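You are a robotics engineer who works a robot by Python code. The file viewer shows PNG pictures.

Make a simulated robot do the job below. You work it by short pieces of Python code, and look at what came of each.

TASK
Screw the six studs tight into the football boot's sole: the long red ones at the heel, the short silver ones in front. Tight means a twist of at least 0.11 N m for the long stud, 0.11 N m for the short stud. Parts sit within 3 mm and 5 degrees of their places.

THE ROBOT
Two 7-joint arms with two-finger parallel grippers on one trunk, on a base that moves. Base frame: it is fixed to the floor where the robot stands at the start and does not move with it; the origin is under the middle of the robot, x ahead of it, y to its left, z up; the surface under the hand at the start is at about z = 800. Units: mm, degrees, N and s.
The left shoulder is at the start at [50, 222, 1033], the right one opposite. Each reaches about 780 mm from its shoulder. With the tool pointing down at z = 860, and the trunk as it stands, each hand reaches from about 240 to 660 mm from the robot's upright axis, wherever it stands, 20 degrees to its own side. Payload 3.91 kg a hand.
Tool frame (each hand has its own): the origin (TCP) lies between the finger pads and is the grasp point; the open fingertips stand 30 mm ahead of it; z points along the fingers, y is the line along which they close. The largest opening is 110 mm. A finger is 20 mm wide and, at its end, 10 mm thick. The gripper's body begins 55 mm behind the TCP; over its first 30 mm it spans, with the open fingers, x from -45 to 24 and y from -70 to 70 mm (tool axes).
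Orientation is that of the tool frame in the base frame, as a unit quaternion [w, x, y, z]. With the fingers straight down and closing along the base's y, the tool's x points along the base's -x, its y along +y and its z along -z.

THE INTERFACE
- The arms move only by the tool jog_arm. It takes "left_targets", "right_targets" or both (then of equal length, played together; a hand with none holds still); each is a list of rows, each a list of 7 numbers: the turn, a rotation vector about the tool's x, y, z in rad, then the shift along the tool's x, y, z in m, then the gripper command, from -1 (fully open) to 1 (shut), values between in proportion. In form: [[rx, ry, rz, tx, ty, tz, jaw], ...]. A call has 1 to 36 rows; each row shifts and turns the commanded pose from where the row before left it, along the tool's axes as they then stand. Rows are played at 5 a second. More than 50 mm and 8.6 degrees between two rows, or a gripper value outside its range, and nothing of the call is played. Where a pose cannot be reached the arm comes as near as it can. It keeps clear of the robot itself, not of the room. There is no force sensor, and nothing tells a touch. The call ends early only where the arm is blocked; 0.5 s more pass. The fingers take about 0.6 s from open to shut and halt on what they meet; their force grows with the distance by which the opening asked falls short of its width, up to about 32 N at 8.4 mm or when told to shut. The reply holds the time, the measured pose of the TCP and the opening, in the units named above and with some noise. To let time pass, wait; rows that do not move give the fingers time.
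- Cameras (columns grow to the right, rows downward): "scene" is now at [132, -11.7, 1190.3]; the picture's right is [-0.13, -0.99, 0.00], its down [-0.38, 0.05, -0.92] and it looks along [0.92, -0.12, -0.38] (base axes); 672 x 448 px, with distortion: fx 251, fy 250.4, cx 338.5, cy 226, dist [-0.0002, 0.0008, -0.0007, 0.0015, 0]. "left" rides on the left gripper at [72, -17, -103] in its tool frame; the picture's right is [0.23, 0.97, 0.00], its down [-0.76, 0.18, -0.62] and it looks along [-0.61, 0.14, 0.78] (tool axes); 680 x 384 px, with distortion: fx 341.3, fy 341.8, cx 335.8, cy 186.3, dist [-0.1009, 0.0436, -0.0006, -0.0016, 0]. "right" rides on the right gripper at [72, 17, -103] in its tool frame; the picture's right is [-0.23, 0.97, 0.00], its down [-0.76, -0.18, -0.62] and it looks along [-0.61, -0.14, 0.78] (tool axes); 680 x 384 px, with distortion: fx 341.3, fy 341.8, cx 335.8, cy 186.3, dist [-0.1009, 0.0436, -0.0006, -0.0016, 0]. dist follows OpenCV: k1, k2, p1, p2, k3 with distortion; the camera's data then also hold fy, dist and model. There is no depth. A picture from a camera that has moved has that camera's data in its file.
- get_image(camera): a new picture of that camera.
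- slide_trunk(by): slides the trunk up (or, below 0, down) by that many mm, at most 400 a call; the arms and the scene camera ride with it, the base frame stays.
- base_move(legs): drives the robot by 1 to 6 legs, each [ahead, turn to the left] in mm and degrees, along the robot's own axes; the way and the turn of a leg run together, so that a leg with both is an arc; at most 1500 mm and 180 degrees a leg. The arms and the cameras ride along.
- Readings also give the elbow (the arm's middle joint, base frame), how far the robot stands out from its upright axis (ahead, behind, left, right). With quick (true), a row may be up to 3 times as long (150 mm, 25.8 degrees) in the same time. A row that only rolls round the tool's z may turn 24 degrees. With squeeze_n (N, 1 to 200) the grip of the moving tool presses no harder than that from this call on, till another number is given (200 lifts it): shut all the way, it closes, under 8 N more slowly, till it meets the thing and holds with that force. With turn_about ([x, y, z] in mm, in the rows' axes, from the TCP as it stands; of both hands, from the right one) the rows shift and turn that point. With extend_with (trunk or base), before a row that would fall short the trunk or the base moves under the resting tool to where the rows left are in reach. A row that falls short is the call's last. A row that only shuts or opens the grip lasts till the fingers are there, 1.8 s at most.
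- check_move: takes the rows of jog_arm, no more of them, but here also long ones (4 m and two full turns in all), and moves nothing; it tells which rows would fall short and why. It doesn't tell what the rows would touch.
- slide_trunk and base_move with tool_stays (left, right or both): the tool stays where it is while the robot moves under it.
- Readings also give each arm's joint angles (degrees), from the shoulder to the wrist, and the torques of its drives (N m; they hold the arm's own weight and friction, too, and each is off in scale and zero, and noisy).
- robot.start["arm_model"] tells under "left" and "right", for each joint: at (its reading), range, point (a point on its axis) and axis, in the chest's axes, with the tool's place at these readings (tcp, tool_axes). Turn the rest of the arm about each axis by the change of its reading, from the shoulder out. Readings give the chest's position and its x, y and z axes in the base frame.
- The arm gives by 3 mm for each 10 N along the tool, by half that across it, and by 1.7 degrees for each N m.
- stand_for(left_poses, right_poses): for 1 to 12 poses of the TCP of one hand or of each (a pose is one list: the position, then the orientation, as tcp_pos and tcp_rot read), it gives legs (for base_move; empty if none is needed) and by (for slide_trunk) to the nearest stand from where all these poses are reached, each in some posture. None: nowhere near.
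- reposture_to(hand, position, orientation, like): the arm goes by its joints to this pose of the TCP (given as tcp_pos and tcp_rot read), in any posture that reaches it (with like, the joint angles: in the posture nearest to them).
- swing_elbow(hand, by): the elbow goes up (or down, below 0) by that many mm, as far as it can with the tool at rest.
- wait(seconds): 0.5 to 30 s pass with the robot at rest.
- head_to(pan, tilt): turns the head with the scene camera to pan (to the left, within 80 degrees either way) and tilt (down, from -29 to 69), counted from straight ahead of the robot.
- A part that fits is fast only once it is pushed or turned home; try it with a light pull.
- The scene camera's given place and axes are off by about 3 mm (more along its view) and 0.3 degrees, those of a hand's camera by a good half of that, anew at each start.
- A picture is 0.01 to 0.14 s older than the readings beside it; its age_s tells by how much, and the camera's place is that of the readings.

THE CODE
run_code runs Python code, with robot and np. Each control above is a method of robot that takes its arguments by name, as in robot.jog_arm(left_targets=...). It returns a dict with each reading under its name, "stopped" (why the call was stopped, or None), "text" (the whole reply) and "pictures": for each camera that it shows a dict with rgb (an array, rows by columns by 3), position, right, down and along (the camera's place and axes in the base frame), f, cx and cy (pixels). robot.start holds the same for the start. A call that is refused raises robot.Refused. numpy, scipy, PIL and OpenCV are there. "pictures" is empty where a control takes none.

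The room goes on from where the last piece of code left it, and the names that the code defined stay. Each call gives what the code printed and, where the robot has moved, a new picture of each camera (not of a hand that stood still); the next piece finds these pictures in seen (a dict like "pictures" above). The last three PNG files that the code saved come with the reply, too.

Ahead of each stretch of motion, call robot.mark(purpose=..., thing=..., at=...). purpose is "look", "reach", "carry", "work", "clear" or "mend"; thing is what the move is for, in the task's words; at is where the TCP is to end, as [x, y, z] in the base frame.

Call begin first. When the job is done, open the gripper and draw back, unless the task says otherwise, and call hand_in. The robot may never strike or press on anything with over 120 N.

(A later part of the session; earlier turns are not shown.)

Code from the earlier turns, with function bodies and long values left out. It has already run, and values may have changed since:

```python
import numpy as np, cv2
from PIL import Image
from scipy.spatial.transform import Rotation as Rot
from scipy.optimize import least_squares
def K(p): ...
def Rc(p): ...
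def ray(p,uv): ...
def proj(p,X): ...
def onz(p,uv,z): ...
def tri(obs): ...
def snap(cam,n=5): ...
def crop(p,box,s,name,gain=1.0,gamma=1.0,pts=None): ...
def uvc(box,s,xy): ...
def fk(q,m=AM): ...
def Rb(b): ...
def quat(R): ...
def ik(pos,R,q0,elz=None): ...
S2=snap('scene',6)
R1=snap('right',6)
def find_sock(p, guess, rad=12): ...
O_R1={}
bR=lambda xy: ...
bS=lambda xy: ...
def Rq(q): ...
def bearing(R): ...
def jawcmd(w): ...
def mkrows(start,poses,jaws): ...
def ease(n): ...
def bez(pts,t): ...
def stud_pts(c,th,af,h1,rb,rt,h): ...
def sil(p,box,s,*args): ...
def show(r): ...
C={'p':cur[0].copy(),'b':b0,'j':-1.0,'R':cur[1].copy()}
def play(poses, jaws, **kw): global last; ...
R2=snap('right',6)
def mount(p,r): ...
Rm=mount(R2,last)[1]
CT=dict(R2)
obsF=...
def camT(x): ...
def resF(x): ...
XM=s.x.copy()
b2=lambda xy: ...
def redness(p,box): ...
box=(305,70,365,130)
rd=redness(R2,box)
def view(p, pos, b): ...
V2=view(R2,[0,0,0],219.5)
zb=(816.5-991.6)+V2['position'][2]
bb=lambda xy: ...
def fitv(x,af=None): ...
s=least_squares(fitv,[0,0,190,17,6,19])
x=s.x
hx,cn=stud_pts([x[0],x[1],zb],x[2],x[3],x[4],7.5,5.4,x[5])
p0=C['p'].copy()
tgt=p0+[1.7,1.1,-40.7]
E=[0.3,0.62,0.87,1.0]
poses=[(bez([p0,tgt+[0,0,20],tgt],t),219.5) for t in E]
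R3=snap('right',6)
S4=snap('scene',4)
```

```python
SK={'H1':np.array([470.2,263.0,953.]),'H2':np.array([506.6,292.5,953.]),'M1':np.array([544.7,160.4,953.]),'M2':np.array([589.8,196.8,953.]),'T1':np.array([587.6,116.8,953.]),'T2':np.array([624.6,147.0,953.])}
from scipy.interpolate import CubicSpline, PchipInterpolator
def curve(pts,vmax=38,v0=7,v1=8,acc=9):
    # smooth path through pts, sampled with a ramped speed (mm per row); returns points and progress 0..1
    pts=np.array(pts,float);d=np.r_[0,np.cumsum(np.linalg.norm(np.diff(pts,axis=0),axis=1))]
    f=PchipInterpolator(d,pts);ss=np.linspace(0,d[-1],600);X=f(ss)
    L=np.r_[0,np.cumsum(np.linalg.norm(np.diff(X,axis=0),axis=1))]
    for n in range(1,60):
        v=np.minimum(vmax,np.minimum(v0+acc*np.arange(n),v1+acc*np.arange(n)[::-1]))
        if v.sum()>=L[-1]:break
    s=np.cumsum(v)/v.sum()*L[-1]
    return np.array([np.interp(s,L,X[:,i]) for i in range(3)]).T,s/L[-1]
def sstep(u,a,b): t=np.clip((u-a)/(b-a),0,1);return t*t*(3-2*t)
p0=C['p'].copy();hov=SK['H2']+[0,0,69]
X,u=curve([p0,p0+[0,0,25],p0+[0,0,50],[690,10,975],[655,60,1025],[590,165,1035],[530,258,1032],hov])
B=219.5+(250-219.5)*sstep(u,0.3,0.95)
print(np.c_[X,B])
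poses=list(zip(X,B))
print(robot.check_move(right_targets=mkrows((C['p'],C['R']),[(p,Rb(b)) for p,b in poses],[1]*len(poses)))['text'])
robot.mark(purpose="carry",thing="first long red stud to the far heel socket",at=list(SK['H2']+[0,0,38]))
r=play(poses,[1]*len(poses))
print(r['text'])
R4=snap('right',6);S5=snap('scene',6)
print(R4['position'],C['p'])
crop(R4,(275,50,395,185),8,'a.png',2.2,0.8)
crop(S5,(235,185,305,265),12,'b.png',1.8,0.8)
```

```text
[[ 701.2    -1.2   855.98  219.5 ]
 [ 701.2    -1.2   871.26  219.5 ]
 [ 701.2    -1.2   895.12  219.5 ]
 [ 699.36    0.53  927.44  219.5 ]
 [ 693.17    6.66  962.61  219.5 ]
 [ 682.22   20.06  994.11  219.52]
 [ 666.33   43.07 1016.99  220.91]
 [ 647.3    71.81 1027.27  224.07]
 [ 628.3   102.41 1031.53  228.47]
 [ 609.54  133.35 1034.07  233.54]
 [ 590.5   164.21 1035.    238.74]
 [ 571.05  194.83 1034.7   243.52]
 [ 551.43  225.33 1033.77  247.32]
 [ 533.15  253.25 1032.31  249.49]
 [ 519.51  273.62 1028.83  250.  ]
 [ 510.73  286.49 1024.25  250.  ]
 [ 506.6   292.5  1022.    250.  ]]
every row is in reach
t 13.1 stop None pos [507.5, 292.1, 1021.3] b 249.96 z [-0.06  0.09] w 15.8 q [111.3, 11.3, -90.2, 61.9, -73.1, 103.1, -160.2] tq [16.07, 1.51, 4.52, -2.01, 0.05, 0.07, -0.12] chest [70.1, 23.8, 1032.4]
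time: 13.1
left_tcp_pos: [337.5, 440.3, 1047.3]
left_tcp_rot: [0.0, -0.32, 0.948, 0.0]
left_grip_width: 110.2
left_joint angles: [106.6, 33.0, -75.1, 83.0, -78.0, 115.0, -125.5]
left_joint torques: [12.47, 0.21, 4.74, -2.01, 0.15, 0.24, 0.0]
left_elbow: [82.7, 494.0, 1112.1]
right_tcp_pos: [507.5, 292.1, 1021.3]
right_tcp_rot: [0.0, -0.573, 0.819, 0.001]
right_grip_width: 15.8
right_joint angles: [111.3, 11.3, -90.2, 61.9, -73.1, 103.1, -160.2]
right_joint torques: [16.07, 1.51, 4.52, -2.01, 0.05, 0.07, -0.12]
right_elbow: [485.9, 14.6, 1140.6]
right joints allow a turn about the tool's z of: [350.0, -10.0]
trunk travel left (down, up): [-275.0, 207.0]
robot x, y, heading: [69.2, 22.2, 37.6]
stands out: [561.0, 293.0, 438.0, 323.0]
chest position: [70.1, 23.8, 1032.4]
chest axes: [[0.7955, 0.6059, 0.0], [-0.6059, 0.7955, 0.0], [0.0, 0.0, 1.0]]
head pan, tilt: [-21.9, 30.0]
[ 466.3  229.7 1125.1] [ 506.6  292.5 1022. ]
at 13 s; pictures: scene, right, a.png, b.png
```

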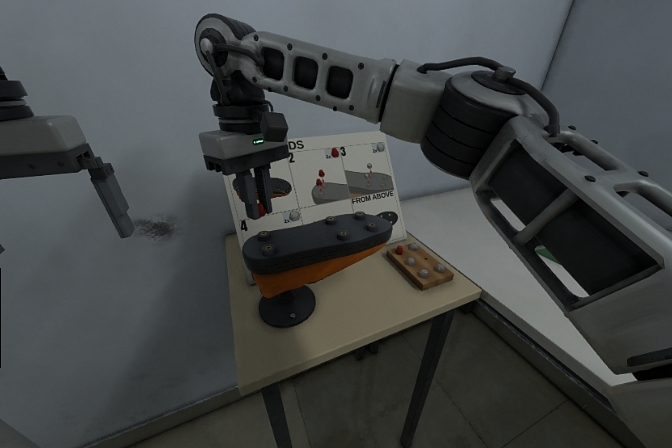

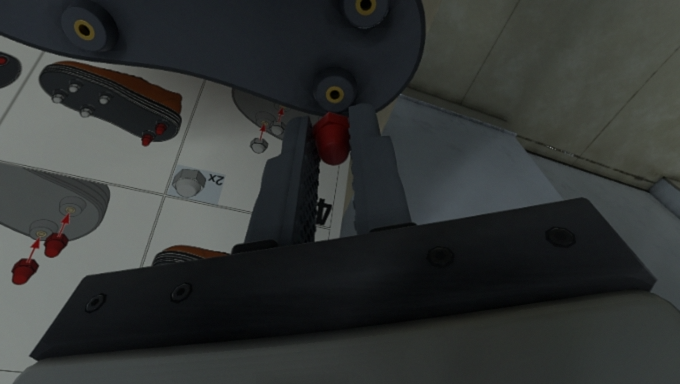

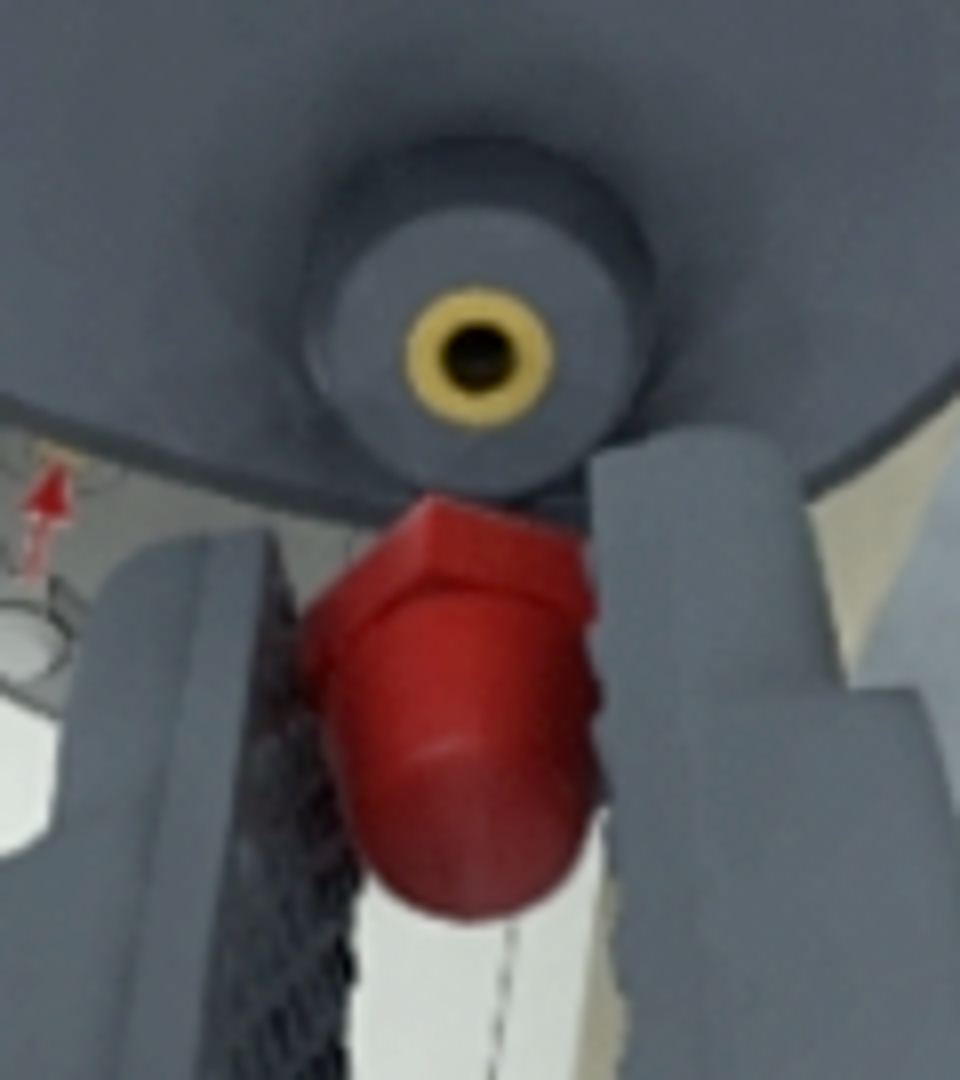

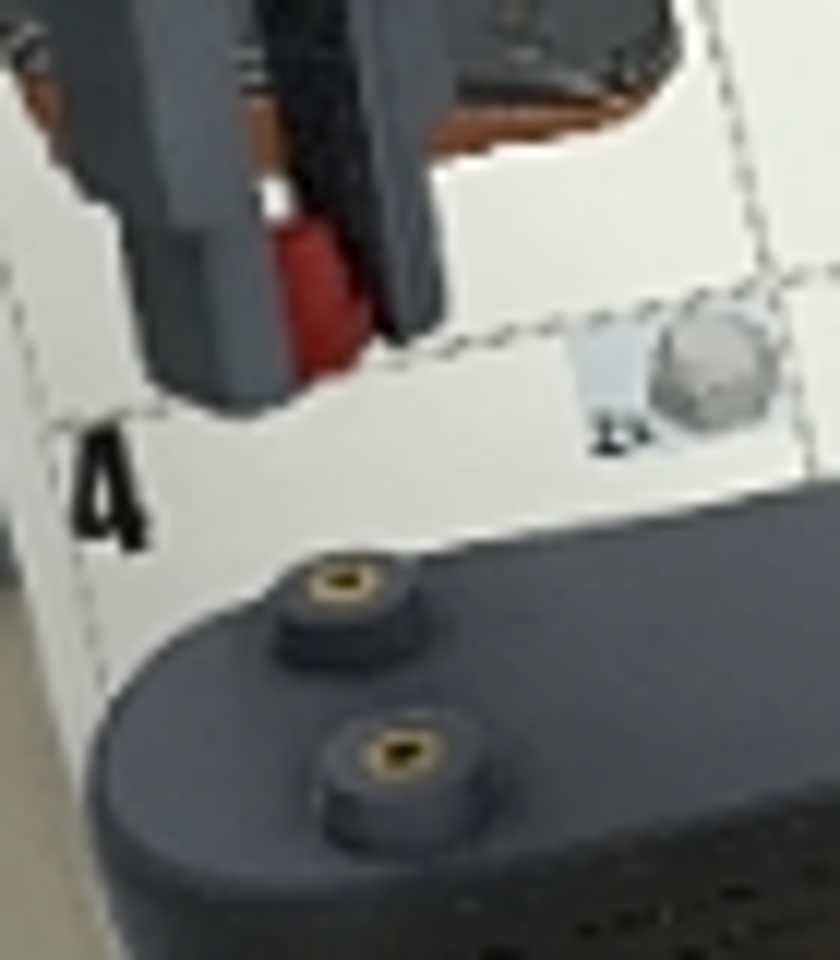

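```python
def fit_stud(V,obs,x0,free,fixed):
    # obs: list of (hex index or 'top', uv). params: cx,cy,cz,th,af,h1,h,tx,ty
    names=['cx','cy','cz','th','af','h1','h','tx','ty']
    def full(x):
        d=dict(fixed);d.update(zip(free,x));return d
    def pts(d):
        hx,cn=stud_pts([0,0,0],d['th'],d['af'],d['h1'],7.6,5.6,d['h'])
        T=Rot.from_rotvec(np.radians([d.get('tx',0),d.get('ty',0),0])).as_matrix();c=np.array([d['cx'],d['cy'],d['cz']])
        return hx@T.T+c,cn@T.T+c,T@[0,0,d['h']]+c
    def f(x):
        hx,cn,top=pts(full(x));r=[]
        for i,uv in obs: r+=list(proj(V,top if i=='top' else hx[i])[0]-uv)
        return r
    s=least_squares(f,x0);return full(s.x),s.fun,pts(full(s.x))
crop(R4,(305,100,365,175),14,'a.png',2.6,0.7)
crop(R3,(305,100,365,175),14,'b.png',2.6,0.7)
crop(S5,(380,232,460,295),14,'c.png',1.8,0.8)
V4=view(R4,C['p'],250)
O_R4={}
for k in ('H2','M2'):
    uv,ax=find_sock(R4,proj(V4,SK[k])[0],17);O_R4[k]=uv;print(k,uv,ax,onz(V4,uv,953))
V1=view(R1,[552.8,149.0,1040.2],217.34)
for k in O_R1: print(k,onz(V1,O_R1[k],953))
for k in O_R4: print(k,tri([(V1,O_R1[k]),(V4,O_R4[k])]))
```

```text
H2 [334.27  94.11] (16.539350509643555, 17.68653678894043) [506.35 292.35 953.  ]
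M2 [83.89 29.55] (15.693977355957031, 23.8507022857666) [589.73 196.05 953.  ]
H1 [469.85 263.83 953.  ]
H2 [506.05 292.97 953.  ]
M1 [544.2  160.86 953.  ]
M2 [588.92 197.13 953.  ]
T1 [587.14 117.51 953.  ]
T2 [623.91 147.43 953.  ]
H2 (array([505.98, 291.88, 954.23]), [0.07069761335942458, 0.07069761335941036])
M2 (array([588.07, 196.42, 954.95]), [0.20543899675811478, 0.2054389967580663])
at 13 s; pictures: a.png, b.png, c.png
```

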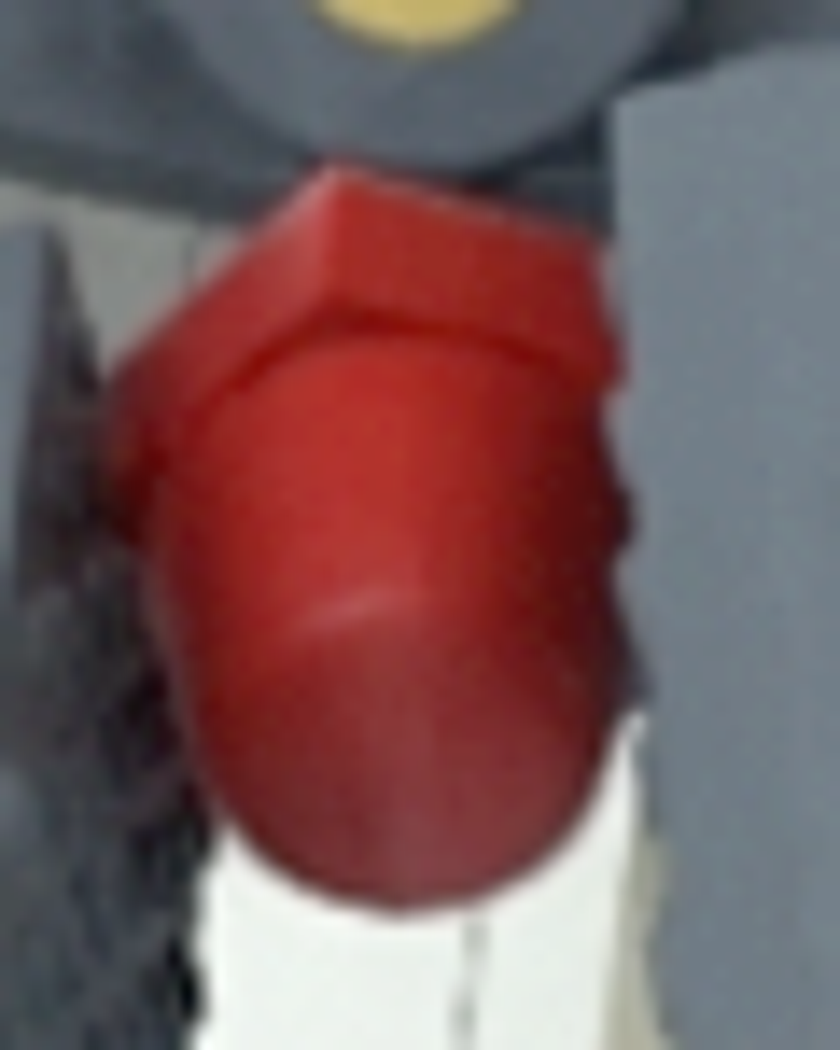

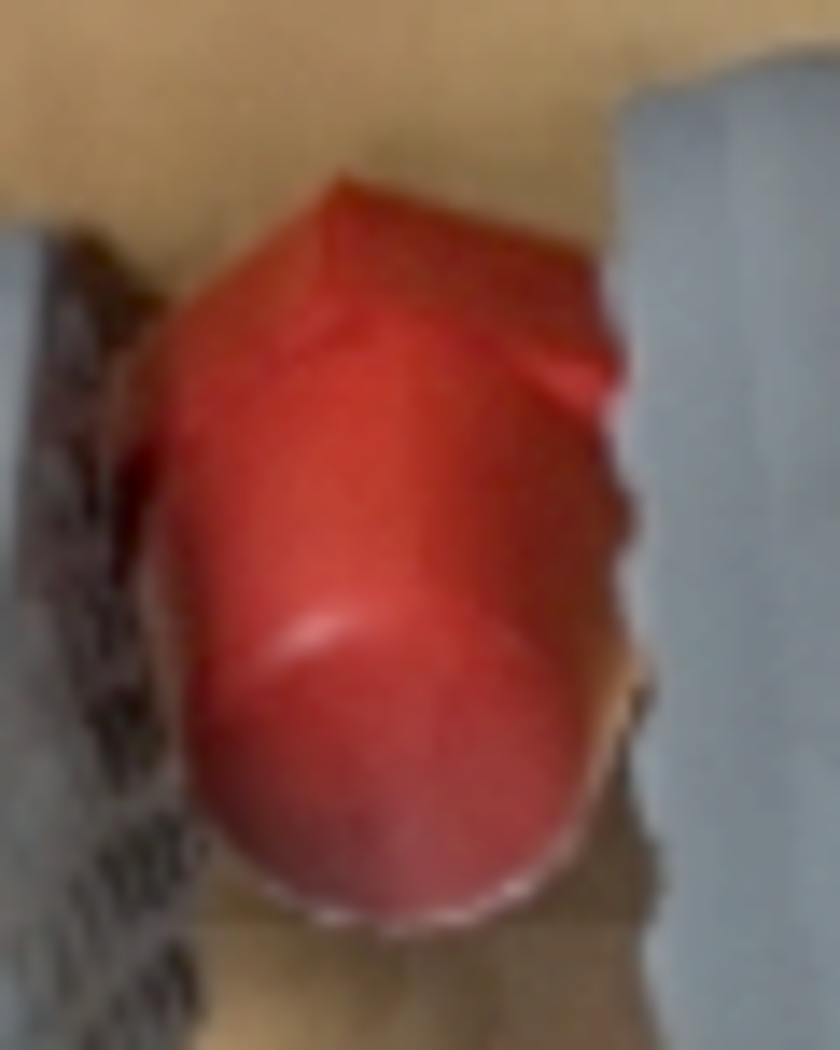

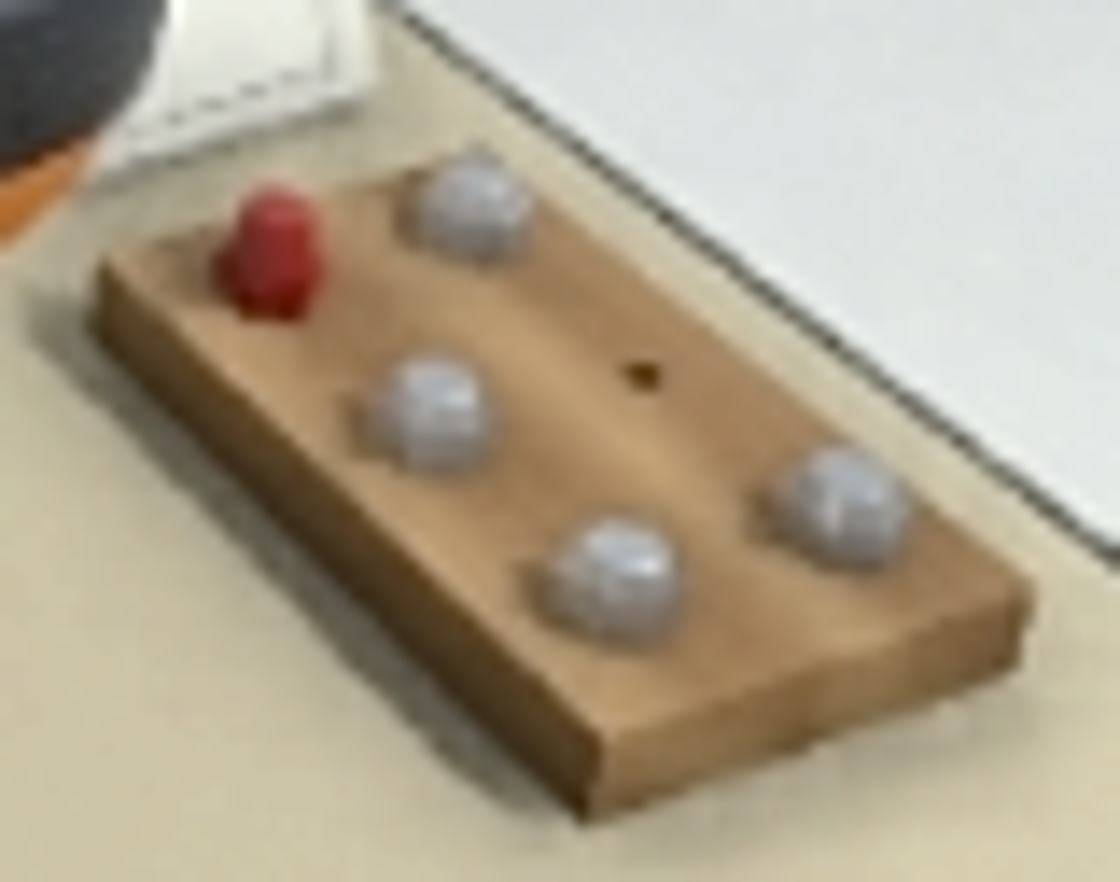

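```python
b4=lambda xy:uvc((305,100),14,xy)
VT=view(R4,[0,0,0],180)  # x_base=-x_tool, y_base=y_tool, z_base=-z_tool
o4=[(0,b4((338,166))),(6,b4((333,305))),(5,b4((596,240))),(11,b4((618,378))),(1,b4((112,375))),('top',b4((398,755)))]
o3=[(0,b4((345,175))),(6,b4((338,312))),(5,b4((598,255))),(11,b4((620,385))),(1,b4((118,380))),('top',b4((395,762)))]
for o in (o3,o4):
  for cz in (-30.5,-31.5,-32.5):
    d,res,_=fit_stud(VT,o,[0,0,150,17,7,18],['cx','cy','th','af','h1','h'],{'cz':cz});print({k:round(v,2) for k,v in d.items()},np.abs(res).max().round(1))
# tray plane in R3 relative to the tool, from the neighbour studs seen in R2 and R3
crop(R3,(275,0,475,150),6,'a.png',2.2,0.8)
crop(R2,(275,0,475,190),6,'b.png',2.2,0.8)
```

```text
{'cz': -30.5, 'cx': np.float64(0.26), 'cy': np.float64(-0.23), 'th': np.float64(150.69), 'af': np.float64(15.55), 'h1': np.float64(8.09), 'h': np.float64(18.8)} 1.0
{'cz': -31.5, 'cx': np.float64(0.81), 'cy': np.float64(-0.37), 'th': np.float64(150.69), 'af': np.float64(15.67), 'h1': np.float64(8.15), 'h': np.float64(18.94)} 1.0
{'cz': -32.5, 'cx': np.float64(1.35), 'cy': np.float64(-0.5), 'th': np.float64(150.69), 'af': np.float64(15.79), 'h1': np.float64(8.21), 'h': np.float64(19.08)} 1.0
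{'cz': -30.5, 'cx': np.float64(-0.02), 'cy': np.float64(-0.16), 'th': np.float64(151.75), 'af': np.float64(15.71), 'h1': np.float64(8.43), 'h': np.float64(18.89)} 1.0
{'cz': -31.5, 'cx': np.float64(0.52), 'cy': np.float64(-0.3), 'th': np.float64(151.75), 'af': np.float64(15.83), 'h1': np.float64(8.49), 'h': np.float64(19.03)} 1.0
{'cz': -32.5, 'cx': np.float64(1.06), 'cy': np.float64(-0.43), 'th': np.float64(151.75), 'af': np.float64(15.95), 'h1': np.float64(8.55), 'h': np.float64(19.18)} 1.0
at 13 s; pictures: a.png, b.png
```

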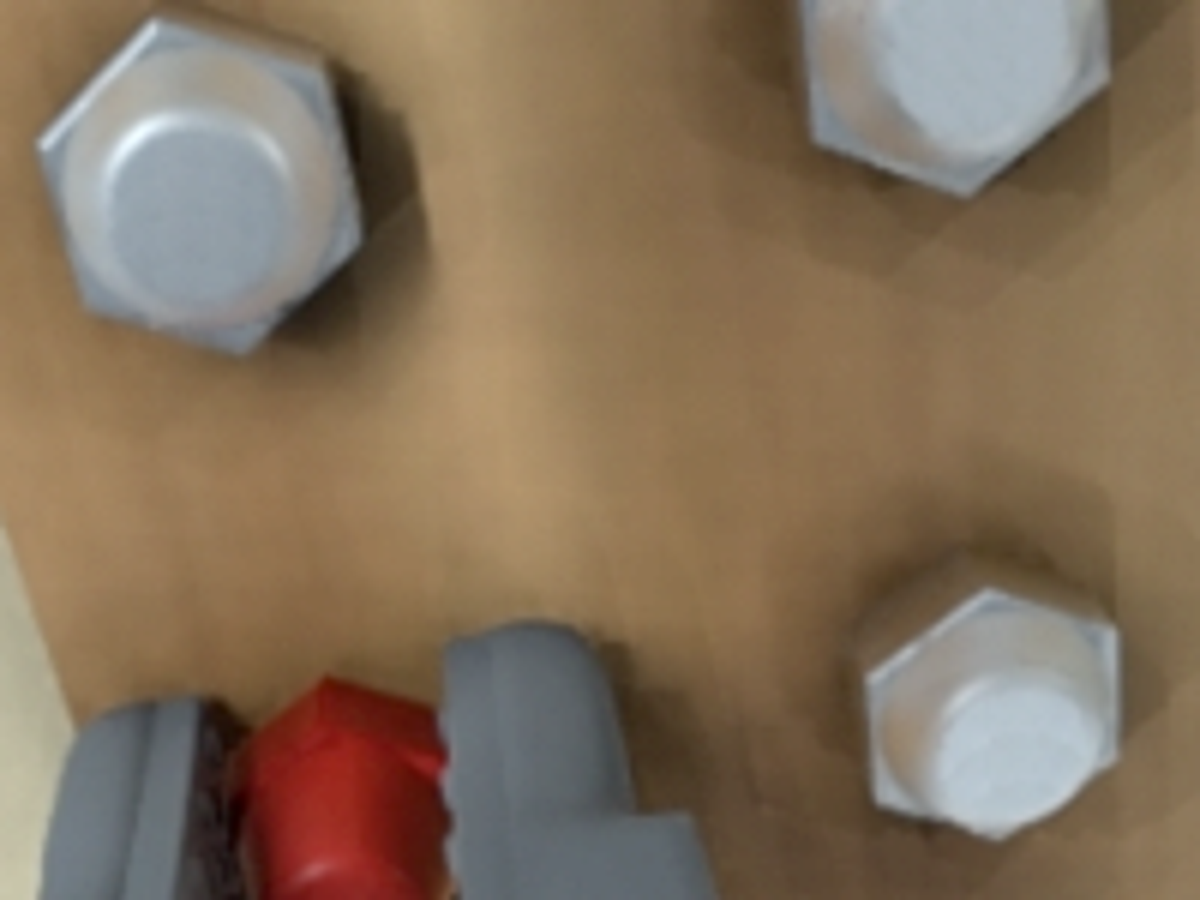

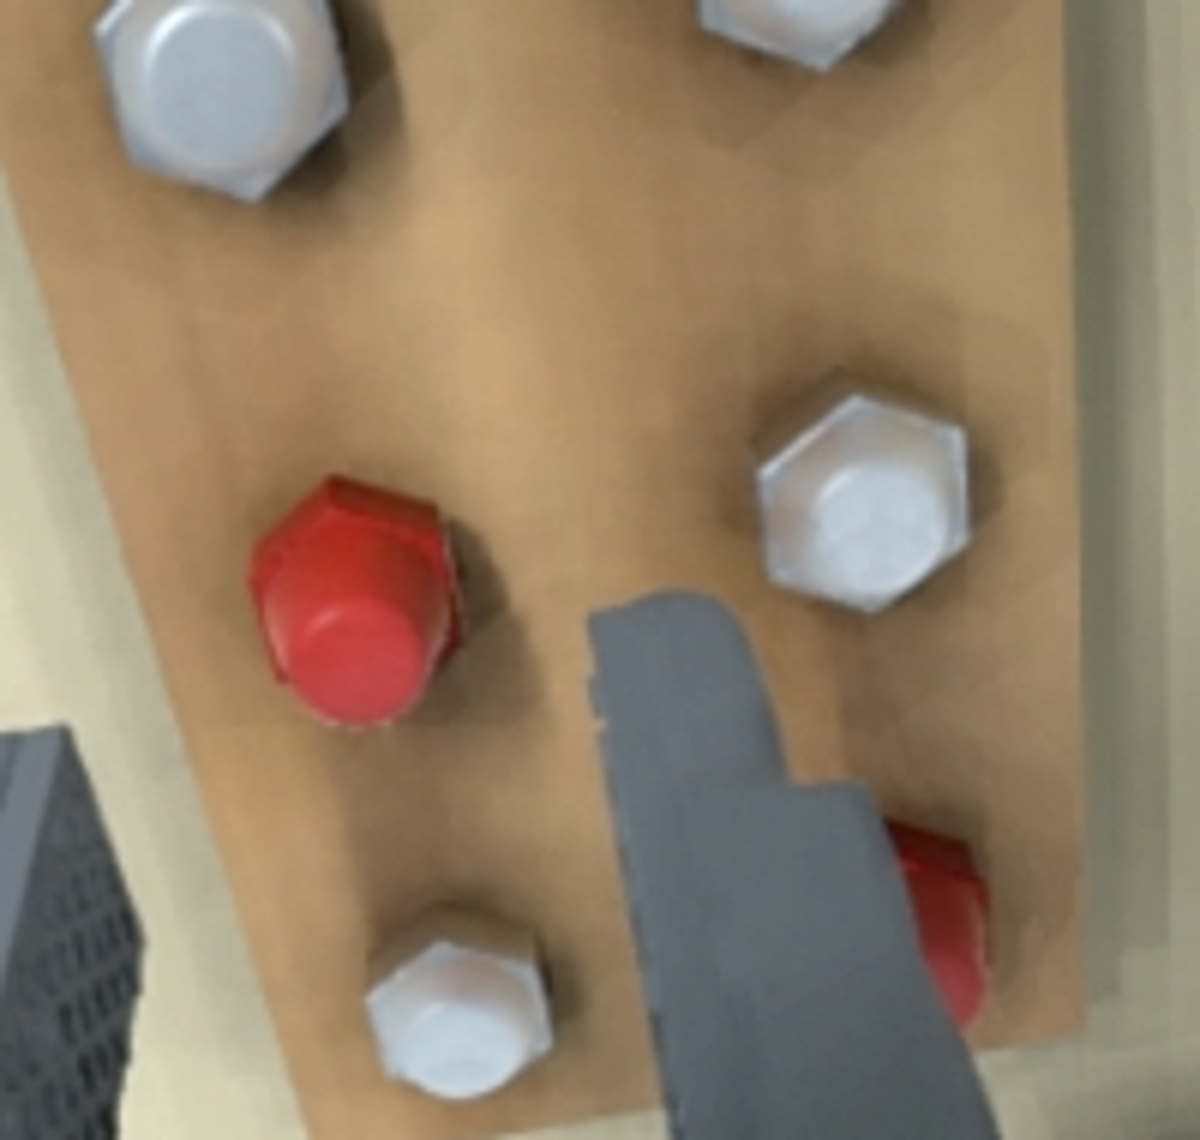

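```python
b6=lambda xy:uvc((275,0),6,xy)
# vertex index: 0 = toward camera (+x tool), 1 = picture left-near, 2 left-far, 3 far, 4 right-far, 5 right-near
T3={'s3':{0:(155,19),5:(326,62),4:(363,240),3:(245,354),2:(85,307),1:(38,146)},'s2':{0:(988,588),5:(1118,626),4:(1119,761),3:(998,841),2:(875,804),1:(866,678)},'s1':{2:(812,143),3:(967,197),4:(1110,80)}}
T2={'s3':{4:(349,102),3:(252,203),2:(131,161),1:(96,33)},'s2':{0:(857,394),5:(965,429),4:(970,541),3:(872,614),2:(770,579),1:(757,471)},'s1':{2:(701,27),3:(823,71)},'s4':{0:(440,940),5:(534,961),4:(553,1046),2:(384,1071),1:(366,996)}}
G={'r2':(0,0),'s3':(-1,0),'s4':(1,0),'s2':(0,1),'s1':(-1,1),'r1':(1,1)}
def trayres(x,T,pitch,af):
    # x: r2 hex-top centre in VT frame (3), yaw, tilt x, tilt y
    Rr=Rot.from_rotvec(np.radians([x[4],x[5],0])).as_matrix()@Rot.from_euler('z',x[3],degrees=True).as_matrix();r=[]
    for k,d in T.items():
        for i,xy in d.items():
            a=np.radians(180+60*i);P=np.array([G[k][0]*pitch+af/np.sqrt(3)*np.cos(a),G[k][1]*pitch+af/np.sqrt(3)*np.sin(a),0])
            r+=list(proj(VT,Rr@P+x[:3])[0]-b6(xy))
    return r
for pitch in (44,44.5,45):
    f=lambda x: trayres(x[:6],T2,pitch,x[12])+trayres(x[6:12],T3,pitch,x[12])+list(x[[4,5,10,11]]/0.3*0.2)
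    s=least_squares(f,[2,0,-65,0,0,0,0,0,-25,0,0,0,17]);print(pitch,s.x[:6],s.x[6:12],s.x[12],np.std(s.fun).round(2))
```

```text
44 [  0.25  -0.17 -61.8   -0.13   0.84  -1.53] [ -0.61   0.87 -21.45  -0.66  -0.36  -1.46] 16.89997883490733 0.51
44.5 [  1.07  -0.38 -63.67  -0.13   0.84  -1.53] [  0.2    0.68 -22.86  -0.66  -0.36  -1.46] 17.092024210293122 0.51
45 [  1.9   -0.58 -65.54  -0.13   0.84  -1.53] [  1.02   0.48 -24.27  -0.66  -0.36  -1.46] 17.284069316843013 0.51
at 13 s; pictures: none, as the robot has not moved
```

```python
for pitch in (44,44.5,45):
    f=lambda x: trayres(np.r_[x[:4],0,0],T2,pitch,x[8])+trayres(np.r_[x[4:8],0,0],T3,pitch,x[8])
    s=least_squares(f,[2,0,-65,0,0,0,-25,0,17]);print(pitch,s.x[:4],s.x[4:8],s.x[8],np.std(s.fun).round(2))
print(s.fun.reshape(-1,2).round(1).T)
# independent stud positions on a level plane
for T,z in ((T2,-64.5),(T3,-23.8)):
    for k,d in T.items():
        def f(x):
            r=[]
            for i,xy in d.items():
                a=np.radians(180+60*i+x[2]);r+=list(proj(VT,[x[0]+x[3]/3**.5*np.cos(a),x[1]+x[3]/3**.5*np.sin(a),z])[0]-b6(xy))
            return r
        s=least_squares(f,[G[k][0]*44,G[k][1]*44,0,17]);print(k,s.x,np.std(s.fun).round(2))
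```

```text
44 [ -0.05  -0.17 -60.66  -0.23] [ -0.74   0.84 -21.81  -0.73] 16.845003877796657 0.64
44.5 [  0.77  -0.37 -62.51  -0.23] [  0.07   0.64 -23.23  -0.73] 17.036424481187737 0.64
45 [  1.59  -0.58 -64.37  -0.23] [  0.89   0.45 -24.64  -0.73] 17.22784493818602 0.64
[[-0.6  0.1 -0.4 -0.9  0.1  0.1  0.3  0.9  0.7  0.7  0.9  0.8 -0.7 -0.4 -0.8 -0.2 -0.8 -0.1 -0.7 -0.6 -0.6 -0.1 -0.4  0.1 -0.1 -0.2  0.1  0.1  0.
   1.3  0.6  0.5]
 [ 1.9  0.3  0.9 -0.2 -0.4 -0.2 -0.5 -0.7 -0.3 -0.3  0.4  0.4 -0.6  0.1 -0.8  0.  -0.5 -0.5  1.6  0.6  0.1 -0.1 -1.  -0.6  0.4 -0.9 -0.7 -0.8 -0.6
   0.4  0.7  0.9]]
s3 [-43.63  -0.2    0.78  17.05] 0.54
s2 [ 1.98 44.18 -0.79 17.45] 0.17
s1 [-43.48  44.28  -0.16  17.32] 0.0
s4 [47.03 -0.49 -0.63 17.25] 0.29
s3 [-44.3    1.29   0.35  17.19] 0.48
s2 [ 1.22 45.25 -0.46 17.31] 0.26
s1 [-44.1   45.49  -0.19  17.34] 0.12
at 13 s; pictures: none, as the robot has not moved
```

```python
p0=C['p'].copy();tgt=np.array([505.7,291.6,993.2])
poses=[(bez([p0,tgt+[0,0,14],tgt],t),250) for t in (0.3,0.62,0.87,1)]
r=play(poses,[1]*4)
R5=snap('right',6);S6=snap('scene',8)
V5=view(R5,C['p'],250);print(R5['position'],V5['position'])
for k in ('H1','M2'):
    uv,ax=find_sock(R5,proj(V5,SK[k])[0],19);print(k,uv,ax,onz(V5,uv,953.5),onz(V1,O_R1[k],953.5),onz(V4,O_R4[k],953.5) if k in O_R4 else None)
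crop(R5,(275,50,395,185),8,'a.png',2.2,0.8,pts=proj(V5,[506.2,292.15,953.5]))
crop(S6,(240,200,295,260),16,'b.png',1.8,0.8)
```

```text
t 14.3 stop None pos [506.5, 290.9, 992.2] b 249.96 z [0.09 0.06] w 15.8 q [108.6, 13.0, -91.0, 66.4, -74.5, 100.0, -158.1] tq [15.29, 1.81, 4.61, -2.65, -0.03, 0.07, -0.09] chest [70.1, 23.9, 1032.4]
[ 463.9  229.2 1095.5] [ 464.24  229.72 1096.05]
H1 [367.33  22.9 ] (23.589345932006836, 24.99078369140625) [471.1  262.98 953.5 ] [469.89 263.45 953.5 ] None
M2 [40.83 51.9 ] (16.87705421447754, 28.84524917602539) [591.31 195.82 953.5 ] [588.64 196.92 953.5 ] [589.37 196.15 953.5 ]
at 14 s; pictures: scene, right, a.png, b.png
```

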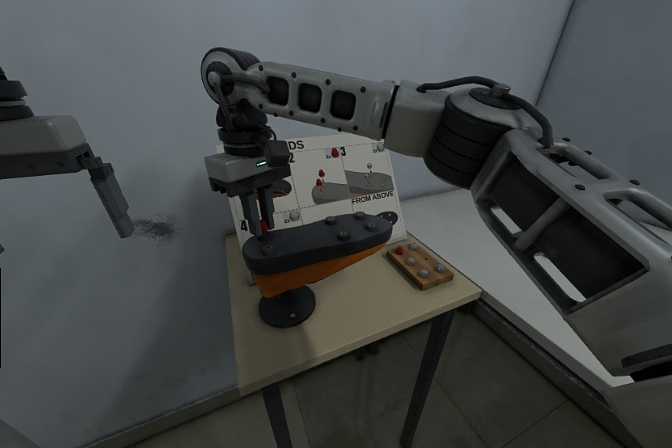

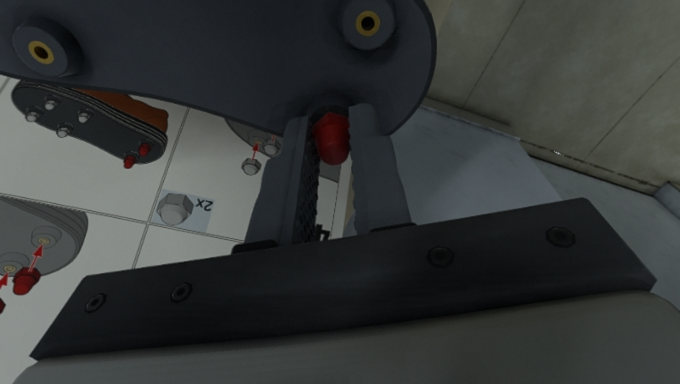

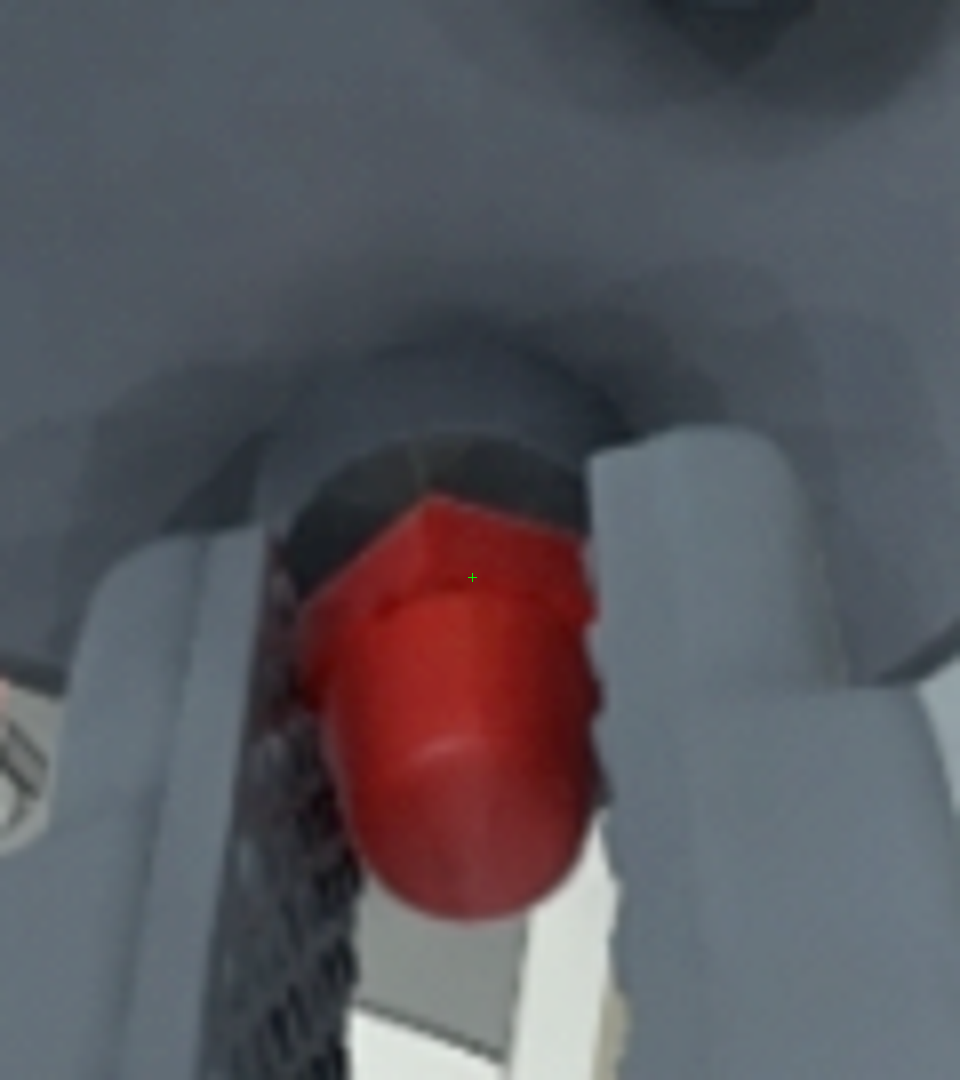

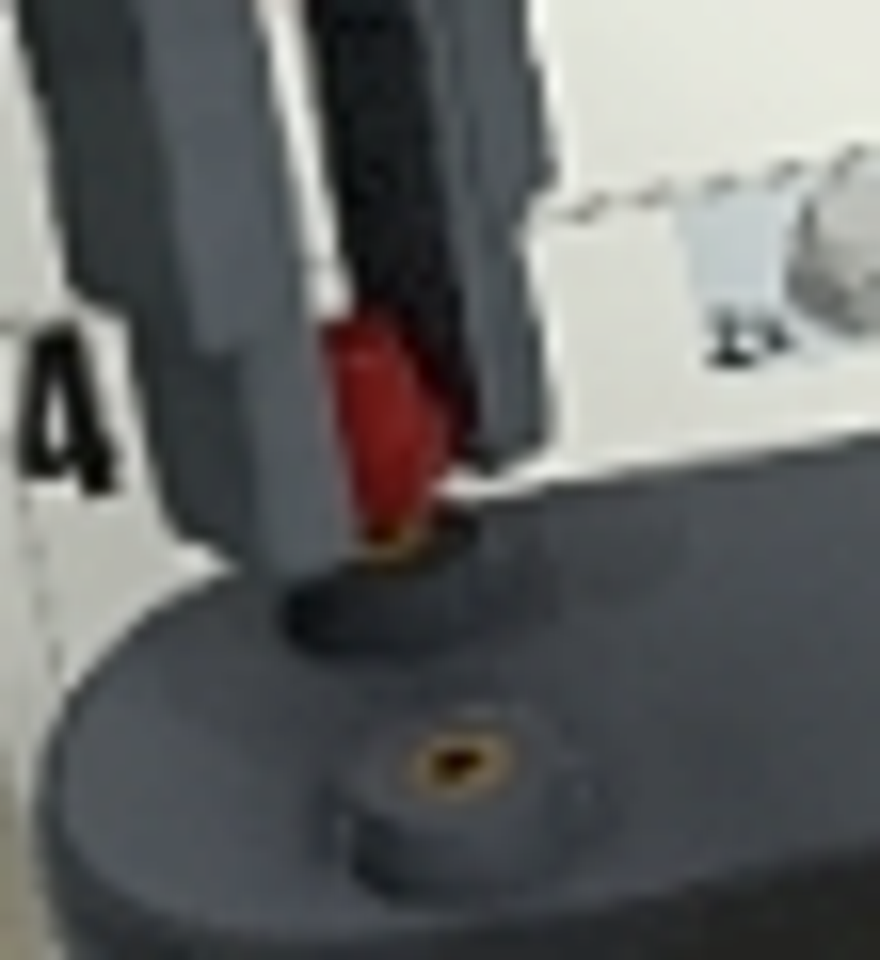

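```python
KEYS=['H1','H2','M1','M2','T1','T2']
O_R5={k:find_sock(R5,proj(V5,SK[k])[0],19)[0] for k in ('H1','M2')}
VIEWS=[dict(pos=np.array([552.3,148.9,1040.6]),b=217.34,obs=O_R1),dict(pos=np.array([507.2,292.0,1021.8]),b=250,obs=O_R4),dict(pos=np.array([505.8,291.2,992.7]),b=250,obs=O_R5)]
O_S2={k:find_sock(S2,proj(S2,SK[k])[0],6)[0] for k in KEYS}
print({k:(O_S2[k]-proj(S2,SK[k])[0]).round(2) for k in KEYS})
def camfull(xm,pos,R):
    c=camT(xm);q=dict(c);q['position']=pos+R@c['position'];M=R@Rc(c);q['right'],q['down'],q['along']=M.T;return q
def bundle(VIEWS,verbose=True):
    n=len(VIEWS)
    def unpack(x):
        S={k:np.r_[x[2*i:2*i+2],0] for i,k in enumerate(KEYS)}
        for k in S: S[k][2]=x[12]+np.radians(x[13])*(S[k][0]-550)+np.radians(x[14])*(S[k][1]-200)
        poses=[(v['pos']+x[23+6*i:26+6*i],Rot.from_rotvec(np.radians(x[26+6*i:29+6*i])).as_matrix()@Rb(v['b'])) for i,v in enumerate(VIEWS)]
        return S,x[15:23],poses
    def f(x):
        S,xm,poses=unpack(x);r=resF(xm)+[x[13]/0.1,x[14]/0.1,(x[12]-953.3)/1.5]
        for i,v in enumerate(VIEWS):
            c=camfull(xm,*poses[i]);ks=list(v['obs'])
            r+=list(((proj(c,[S[k] for k in ks])-np.array([v['obs'][k] for k in ks]))/0.2).ravel())
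            r+=list(x[23+6*i:26+6*i]/0.6)+list(x[26+6*i:29+6*i]/0.12)
        return np.array(r)
    x0=np.r_[np.concatenate([SK[k][:2] for k in KEYS]),953.3,0,0,XM,np.zeros(6*n)]
    s=least_squares(f,x0);S,xm,poses=unpack(s.x)
    if verbose:
        print('chi2',(s.fun**2).sum().round(1),'n',len(s.fun)-len(x0),'mount',xm,'tilt',s.x[13:15])
        for k in S: print(k,S[k])
        for i in range(n): print('view',i,poses[i][0],s.x[23+6*i:29+6*i])
    return S,xm,poses
S,xm,ps=bundle(VIEWS)
print('H2 in tool frame R5',ps[2][1].T@(S['H2']-ps[2][0]))
c=camfull(xm,*ps[2]);a=np.linspace(0,2*np.pi,40,endpoint=False)
for rr in (11,):
    circ=lambda k:np.c_[S[k][0]+rr*np.cos(a),S[k][1]+rr*np.sin(a),S[k][2]+0*a]
    crop(R5,(300,0,410,140),8,'a.png',3,0.8,pts=proj(c,np.vstack([circ('H1'),circ('H2')])))
VT=camfull(xm,np.zeros(3),Rb(180))
for cz in (-31,-32):
    d,res,_=fit_stud(VT,[o for o in o4 if o[0] in (0,6,'top')],[0,0,8,18],['cx','cy','h1','h'],{'cz':cz,'af':17,'th':150.5});print({k:round(v,2) for k,v in d.items()},np.abs(res).max().round(1))
```

```text
{'H1': array([0.2 , 0.03]), 'H2': array([0.25, 0.15]), 'M1': array([-0.28,  0.5 ]), 'M2': array([-0.5 ,  0.41]), 'T1': array([-0.65,  0.41]), 'T2': array([-0.59,  0.26])}
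chi2 7.4 n 22 mount [ 0.26  0.87  0.6   0.07 -0.06 -0.11  0.94 -0.4 ] tilt [0. 0.]
H1 [470.55 262.36 954.81]
H2 [506.44 291.24 954.81]
M1 [544.1  160.33 954.81]
M2 [588.53 196.25 954.81]
T1 [586.65 117.31 954.81]
T2 [623.19 146.94 954.81]
view 0 [ 552.91  148.73 1040.68] [ 0.61 -0.17  0.08 -0.01 -0.05 -0.03]
view 1 [ 507.16  292.05 1021.74] [-0.04  0.05 -0.06  0.01  0.01 -0.01]
view 2 [505.23 291.32 992.43] [-0.57  0.12 -0.27  0.02  0.03 -0.02]
H2 in tool frame R5 [-0.34 -1.19 37.62]
{'cz': -31, 'af': 17, 'th': 150.5, 'cx': np.float64(0.76), 'cy': np.float64(-0.08), 'h1': np.float64(8.96), 'h': np.float64(18.16)} 0.7
{'cz': -32, 'af': 17, 'th': 150.5, 'cx': np.float64(1.24), 'cy': np.float64(-0.21), 'h1': np.float64(9.02), 'h': np.float64(18.41)} 0.6
at 14 s; pictures: a.png
```

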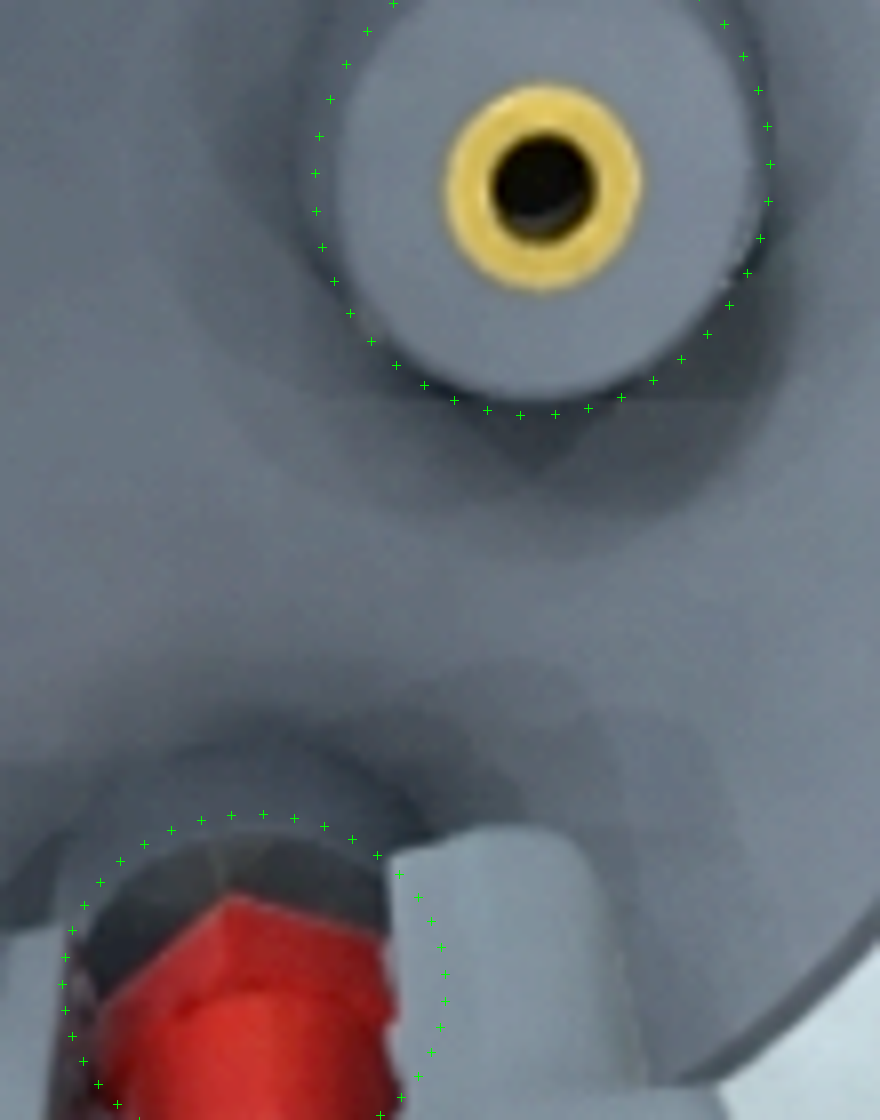

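```python
MAP=S;XM=xm
def locate(p,keys=None,guess=None,b=None,rad=19,verbose=True):
    # true hand position from the sockets seen
    b=C['b'] if b is None else b;g=C['p'] if guess is None else guess
    c=camfull(XM,g,Rb(b));obs={}
    for k in (keys or KEYS):
        uv=proj(c,MAP[k])[0]
        if (MAP[k]-c['position'])@c['along']>50 and 16<uv[0]<664 and 13<uv[1]<260: obs[k]=find_sock(p,uv,rad)[0]
    def f(x):
        c=camfull(XM,g+x[:3],Rot.from_rotvec(np.radians(x[3:])).as_matrix()@Rb(b))
        return np.r_[((proj(c,[MAP[k] for k in obs])-np.array(list(obs.values())))/0.2).ravel(),x[:3]/10,x[3:]/[0.1,0.1,0.2]]
    s=least_squares(f,np.zeros(6))
    if verbose: print('locate',list(obs),'pos',g+s.x[:3],'minus cmd',g+s.x[:3]-C['p'],'rot',s.x[3:],'chi2 %.1f'%(s.fun**2).sum())
    return g+s.x[:3],obs
locate(R5,['H1','M2'])
p0=C['p'].copy();d=Rb(250)@np.array([0.66,-1.04,0]);print(d)
robot.mark(purpose="work",thing="set the first long red stud into its socket and screw it in",at=list(p0+d+[0,0,-5]))
r=play([(p0+d+[0,0,-0.7],250),(p0+d+[0,0,-2.2],250),(p0+d+[0,0,-3.7],250),(p0+d+[0,0,-5],250)],[1]*4)
R6=snap('right',6);S7=snap('scene',8)
locate(R6,['H1','M2'])
crop(R6,(275,50,395,185),8,'a.png',2.2,0.8)
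crop(S7,(240,200,295,260),16,'b.png',1.8,0.8)
```

```text
locate ['H1', 'M2'] pos [505.21 291.35 992.36] minus cmd [-0.49 -0.25 -0.84] rot [ 0.    0.   -0.03] chi2 0.0
[ 0.75 -0.98  0.  ]
t 15.2 stop None pos [506.2, 290.5, 989.8] b 249.96 z [0.09 0.06] w 15.8 q [108.3, 13.3, -91.1, 66.8, -74.7, 99.7, -158.1] tq [14.15, 1.61, 4.37, -1.55, -0.09, 0.09, -0.04] chest [69.9, 23.8, 1032.5]
locate ['H1', 'M2'] pos [505.99 290.46 989.72] minus cmd [-0.46 -0.16  1.52] rot [-0.  0. -0.] chi2 0.0
at 15 s; pictures: scene, a.png, b.png
```

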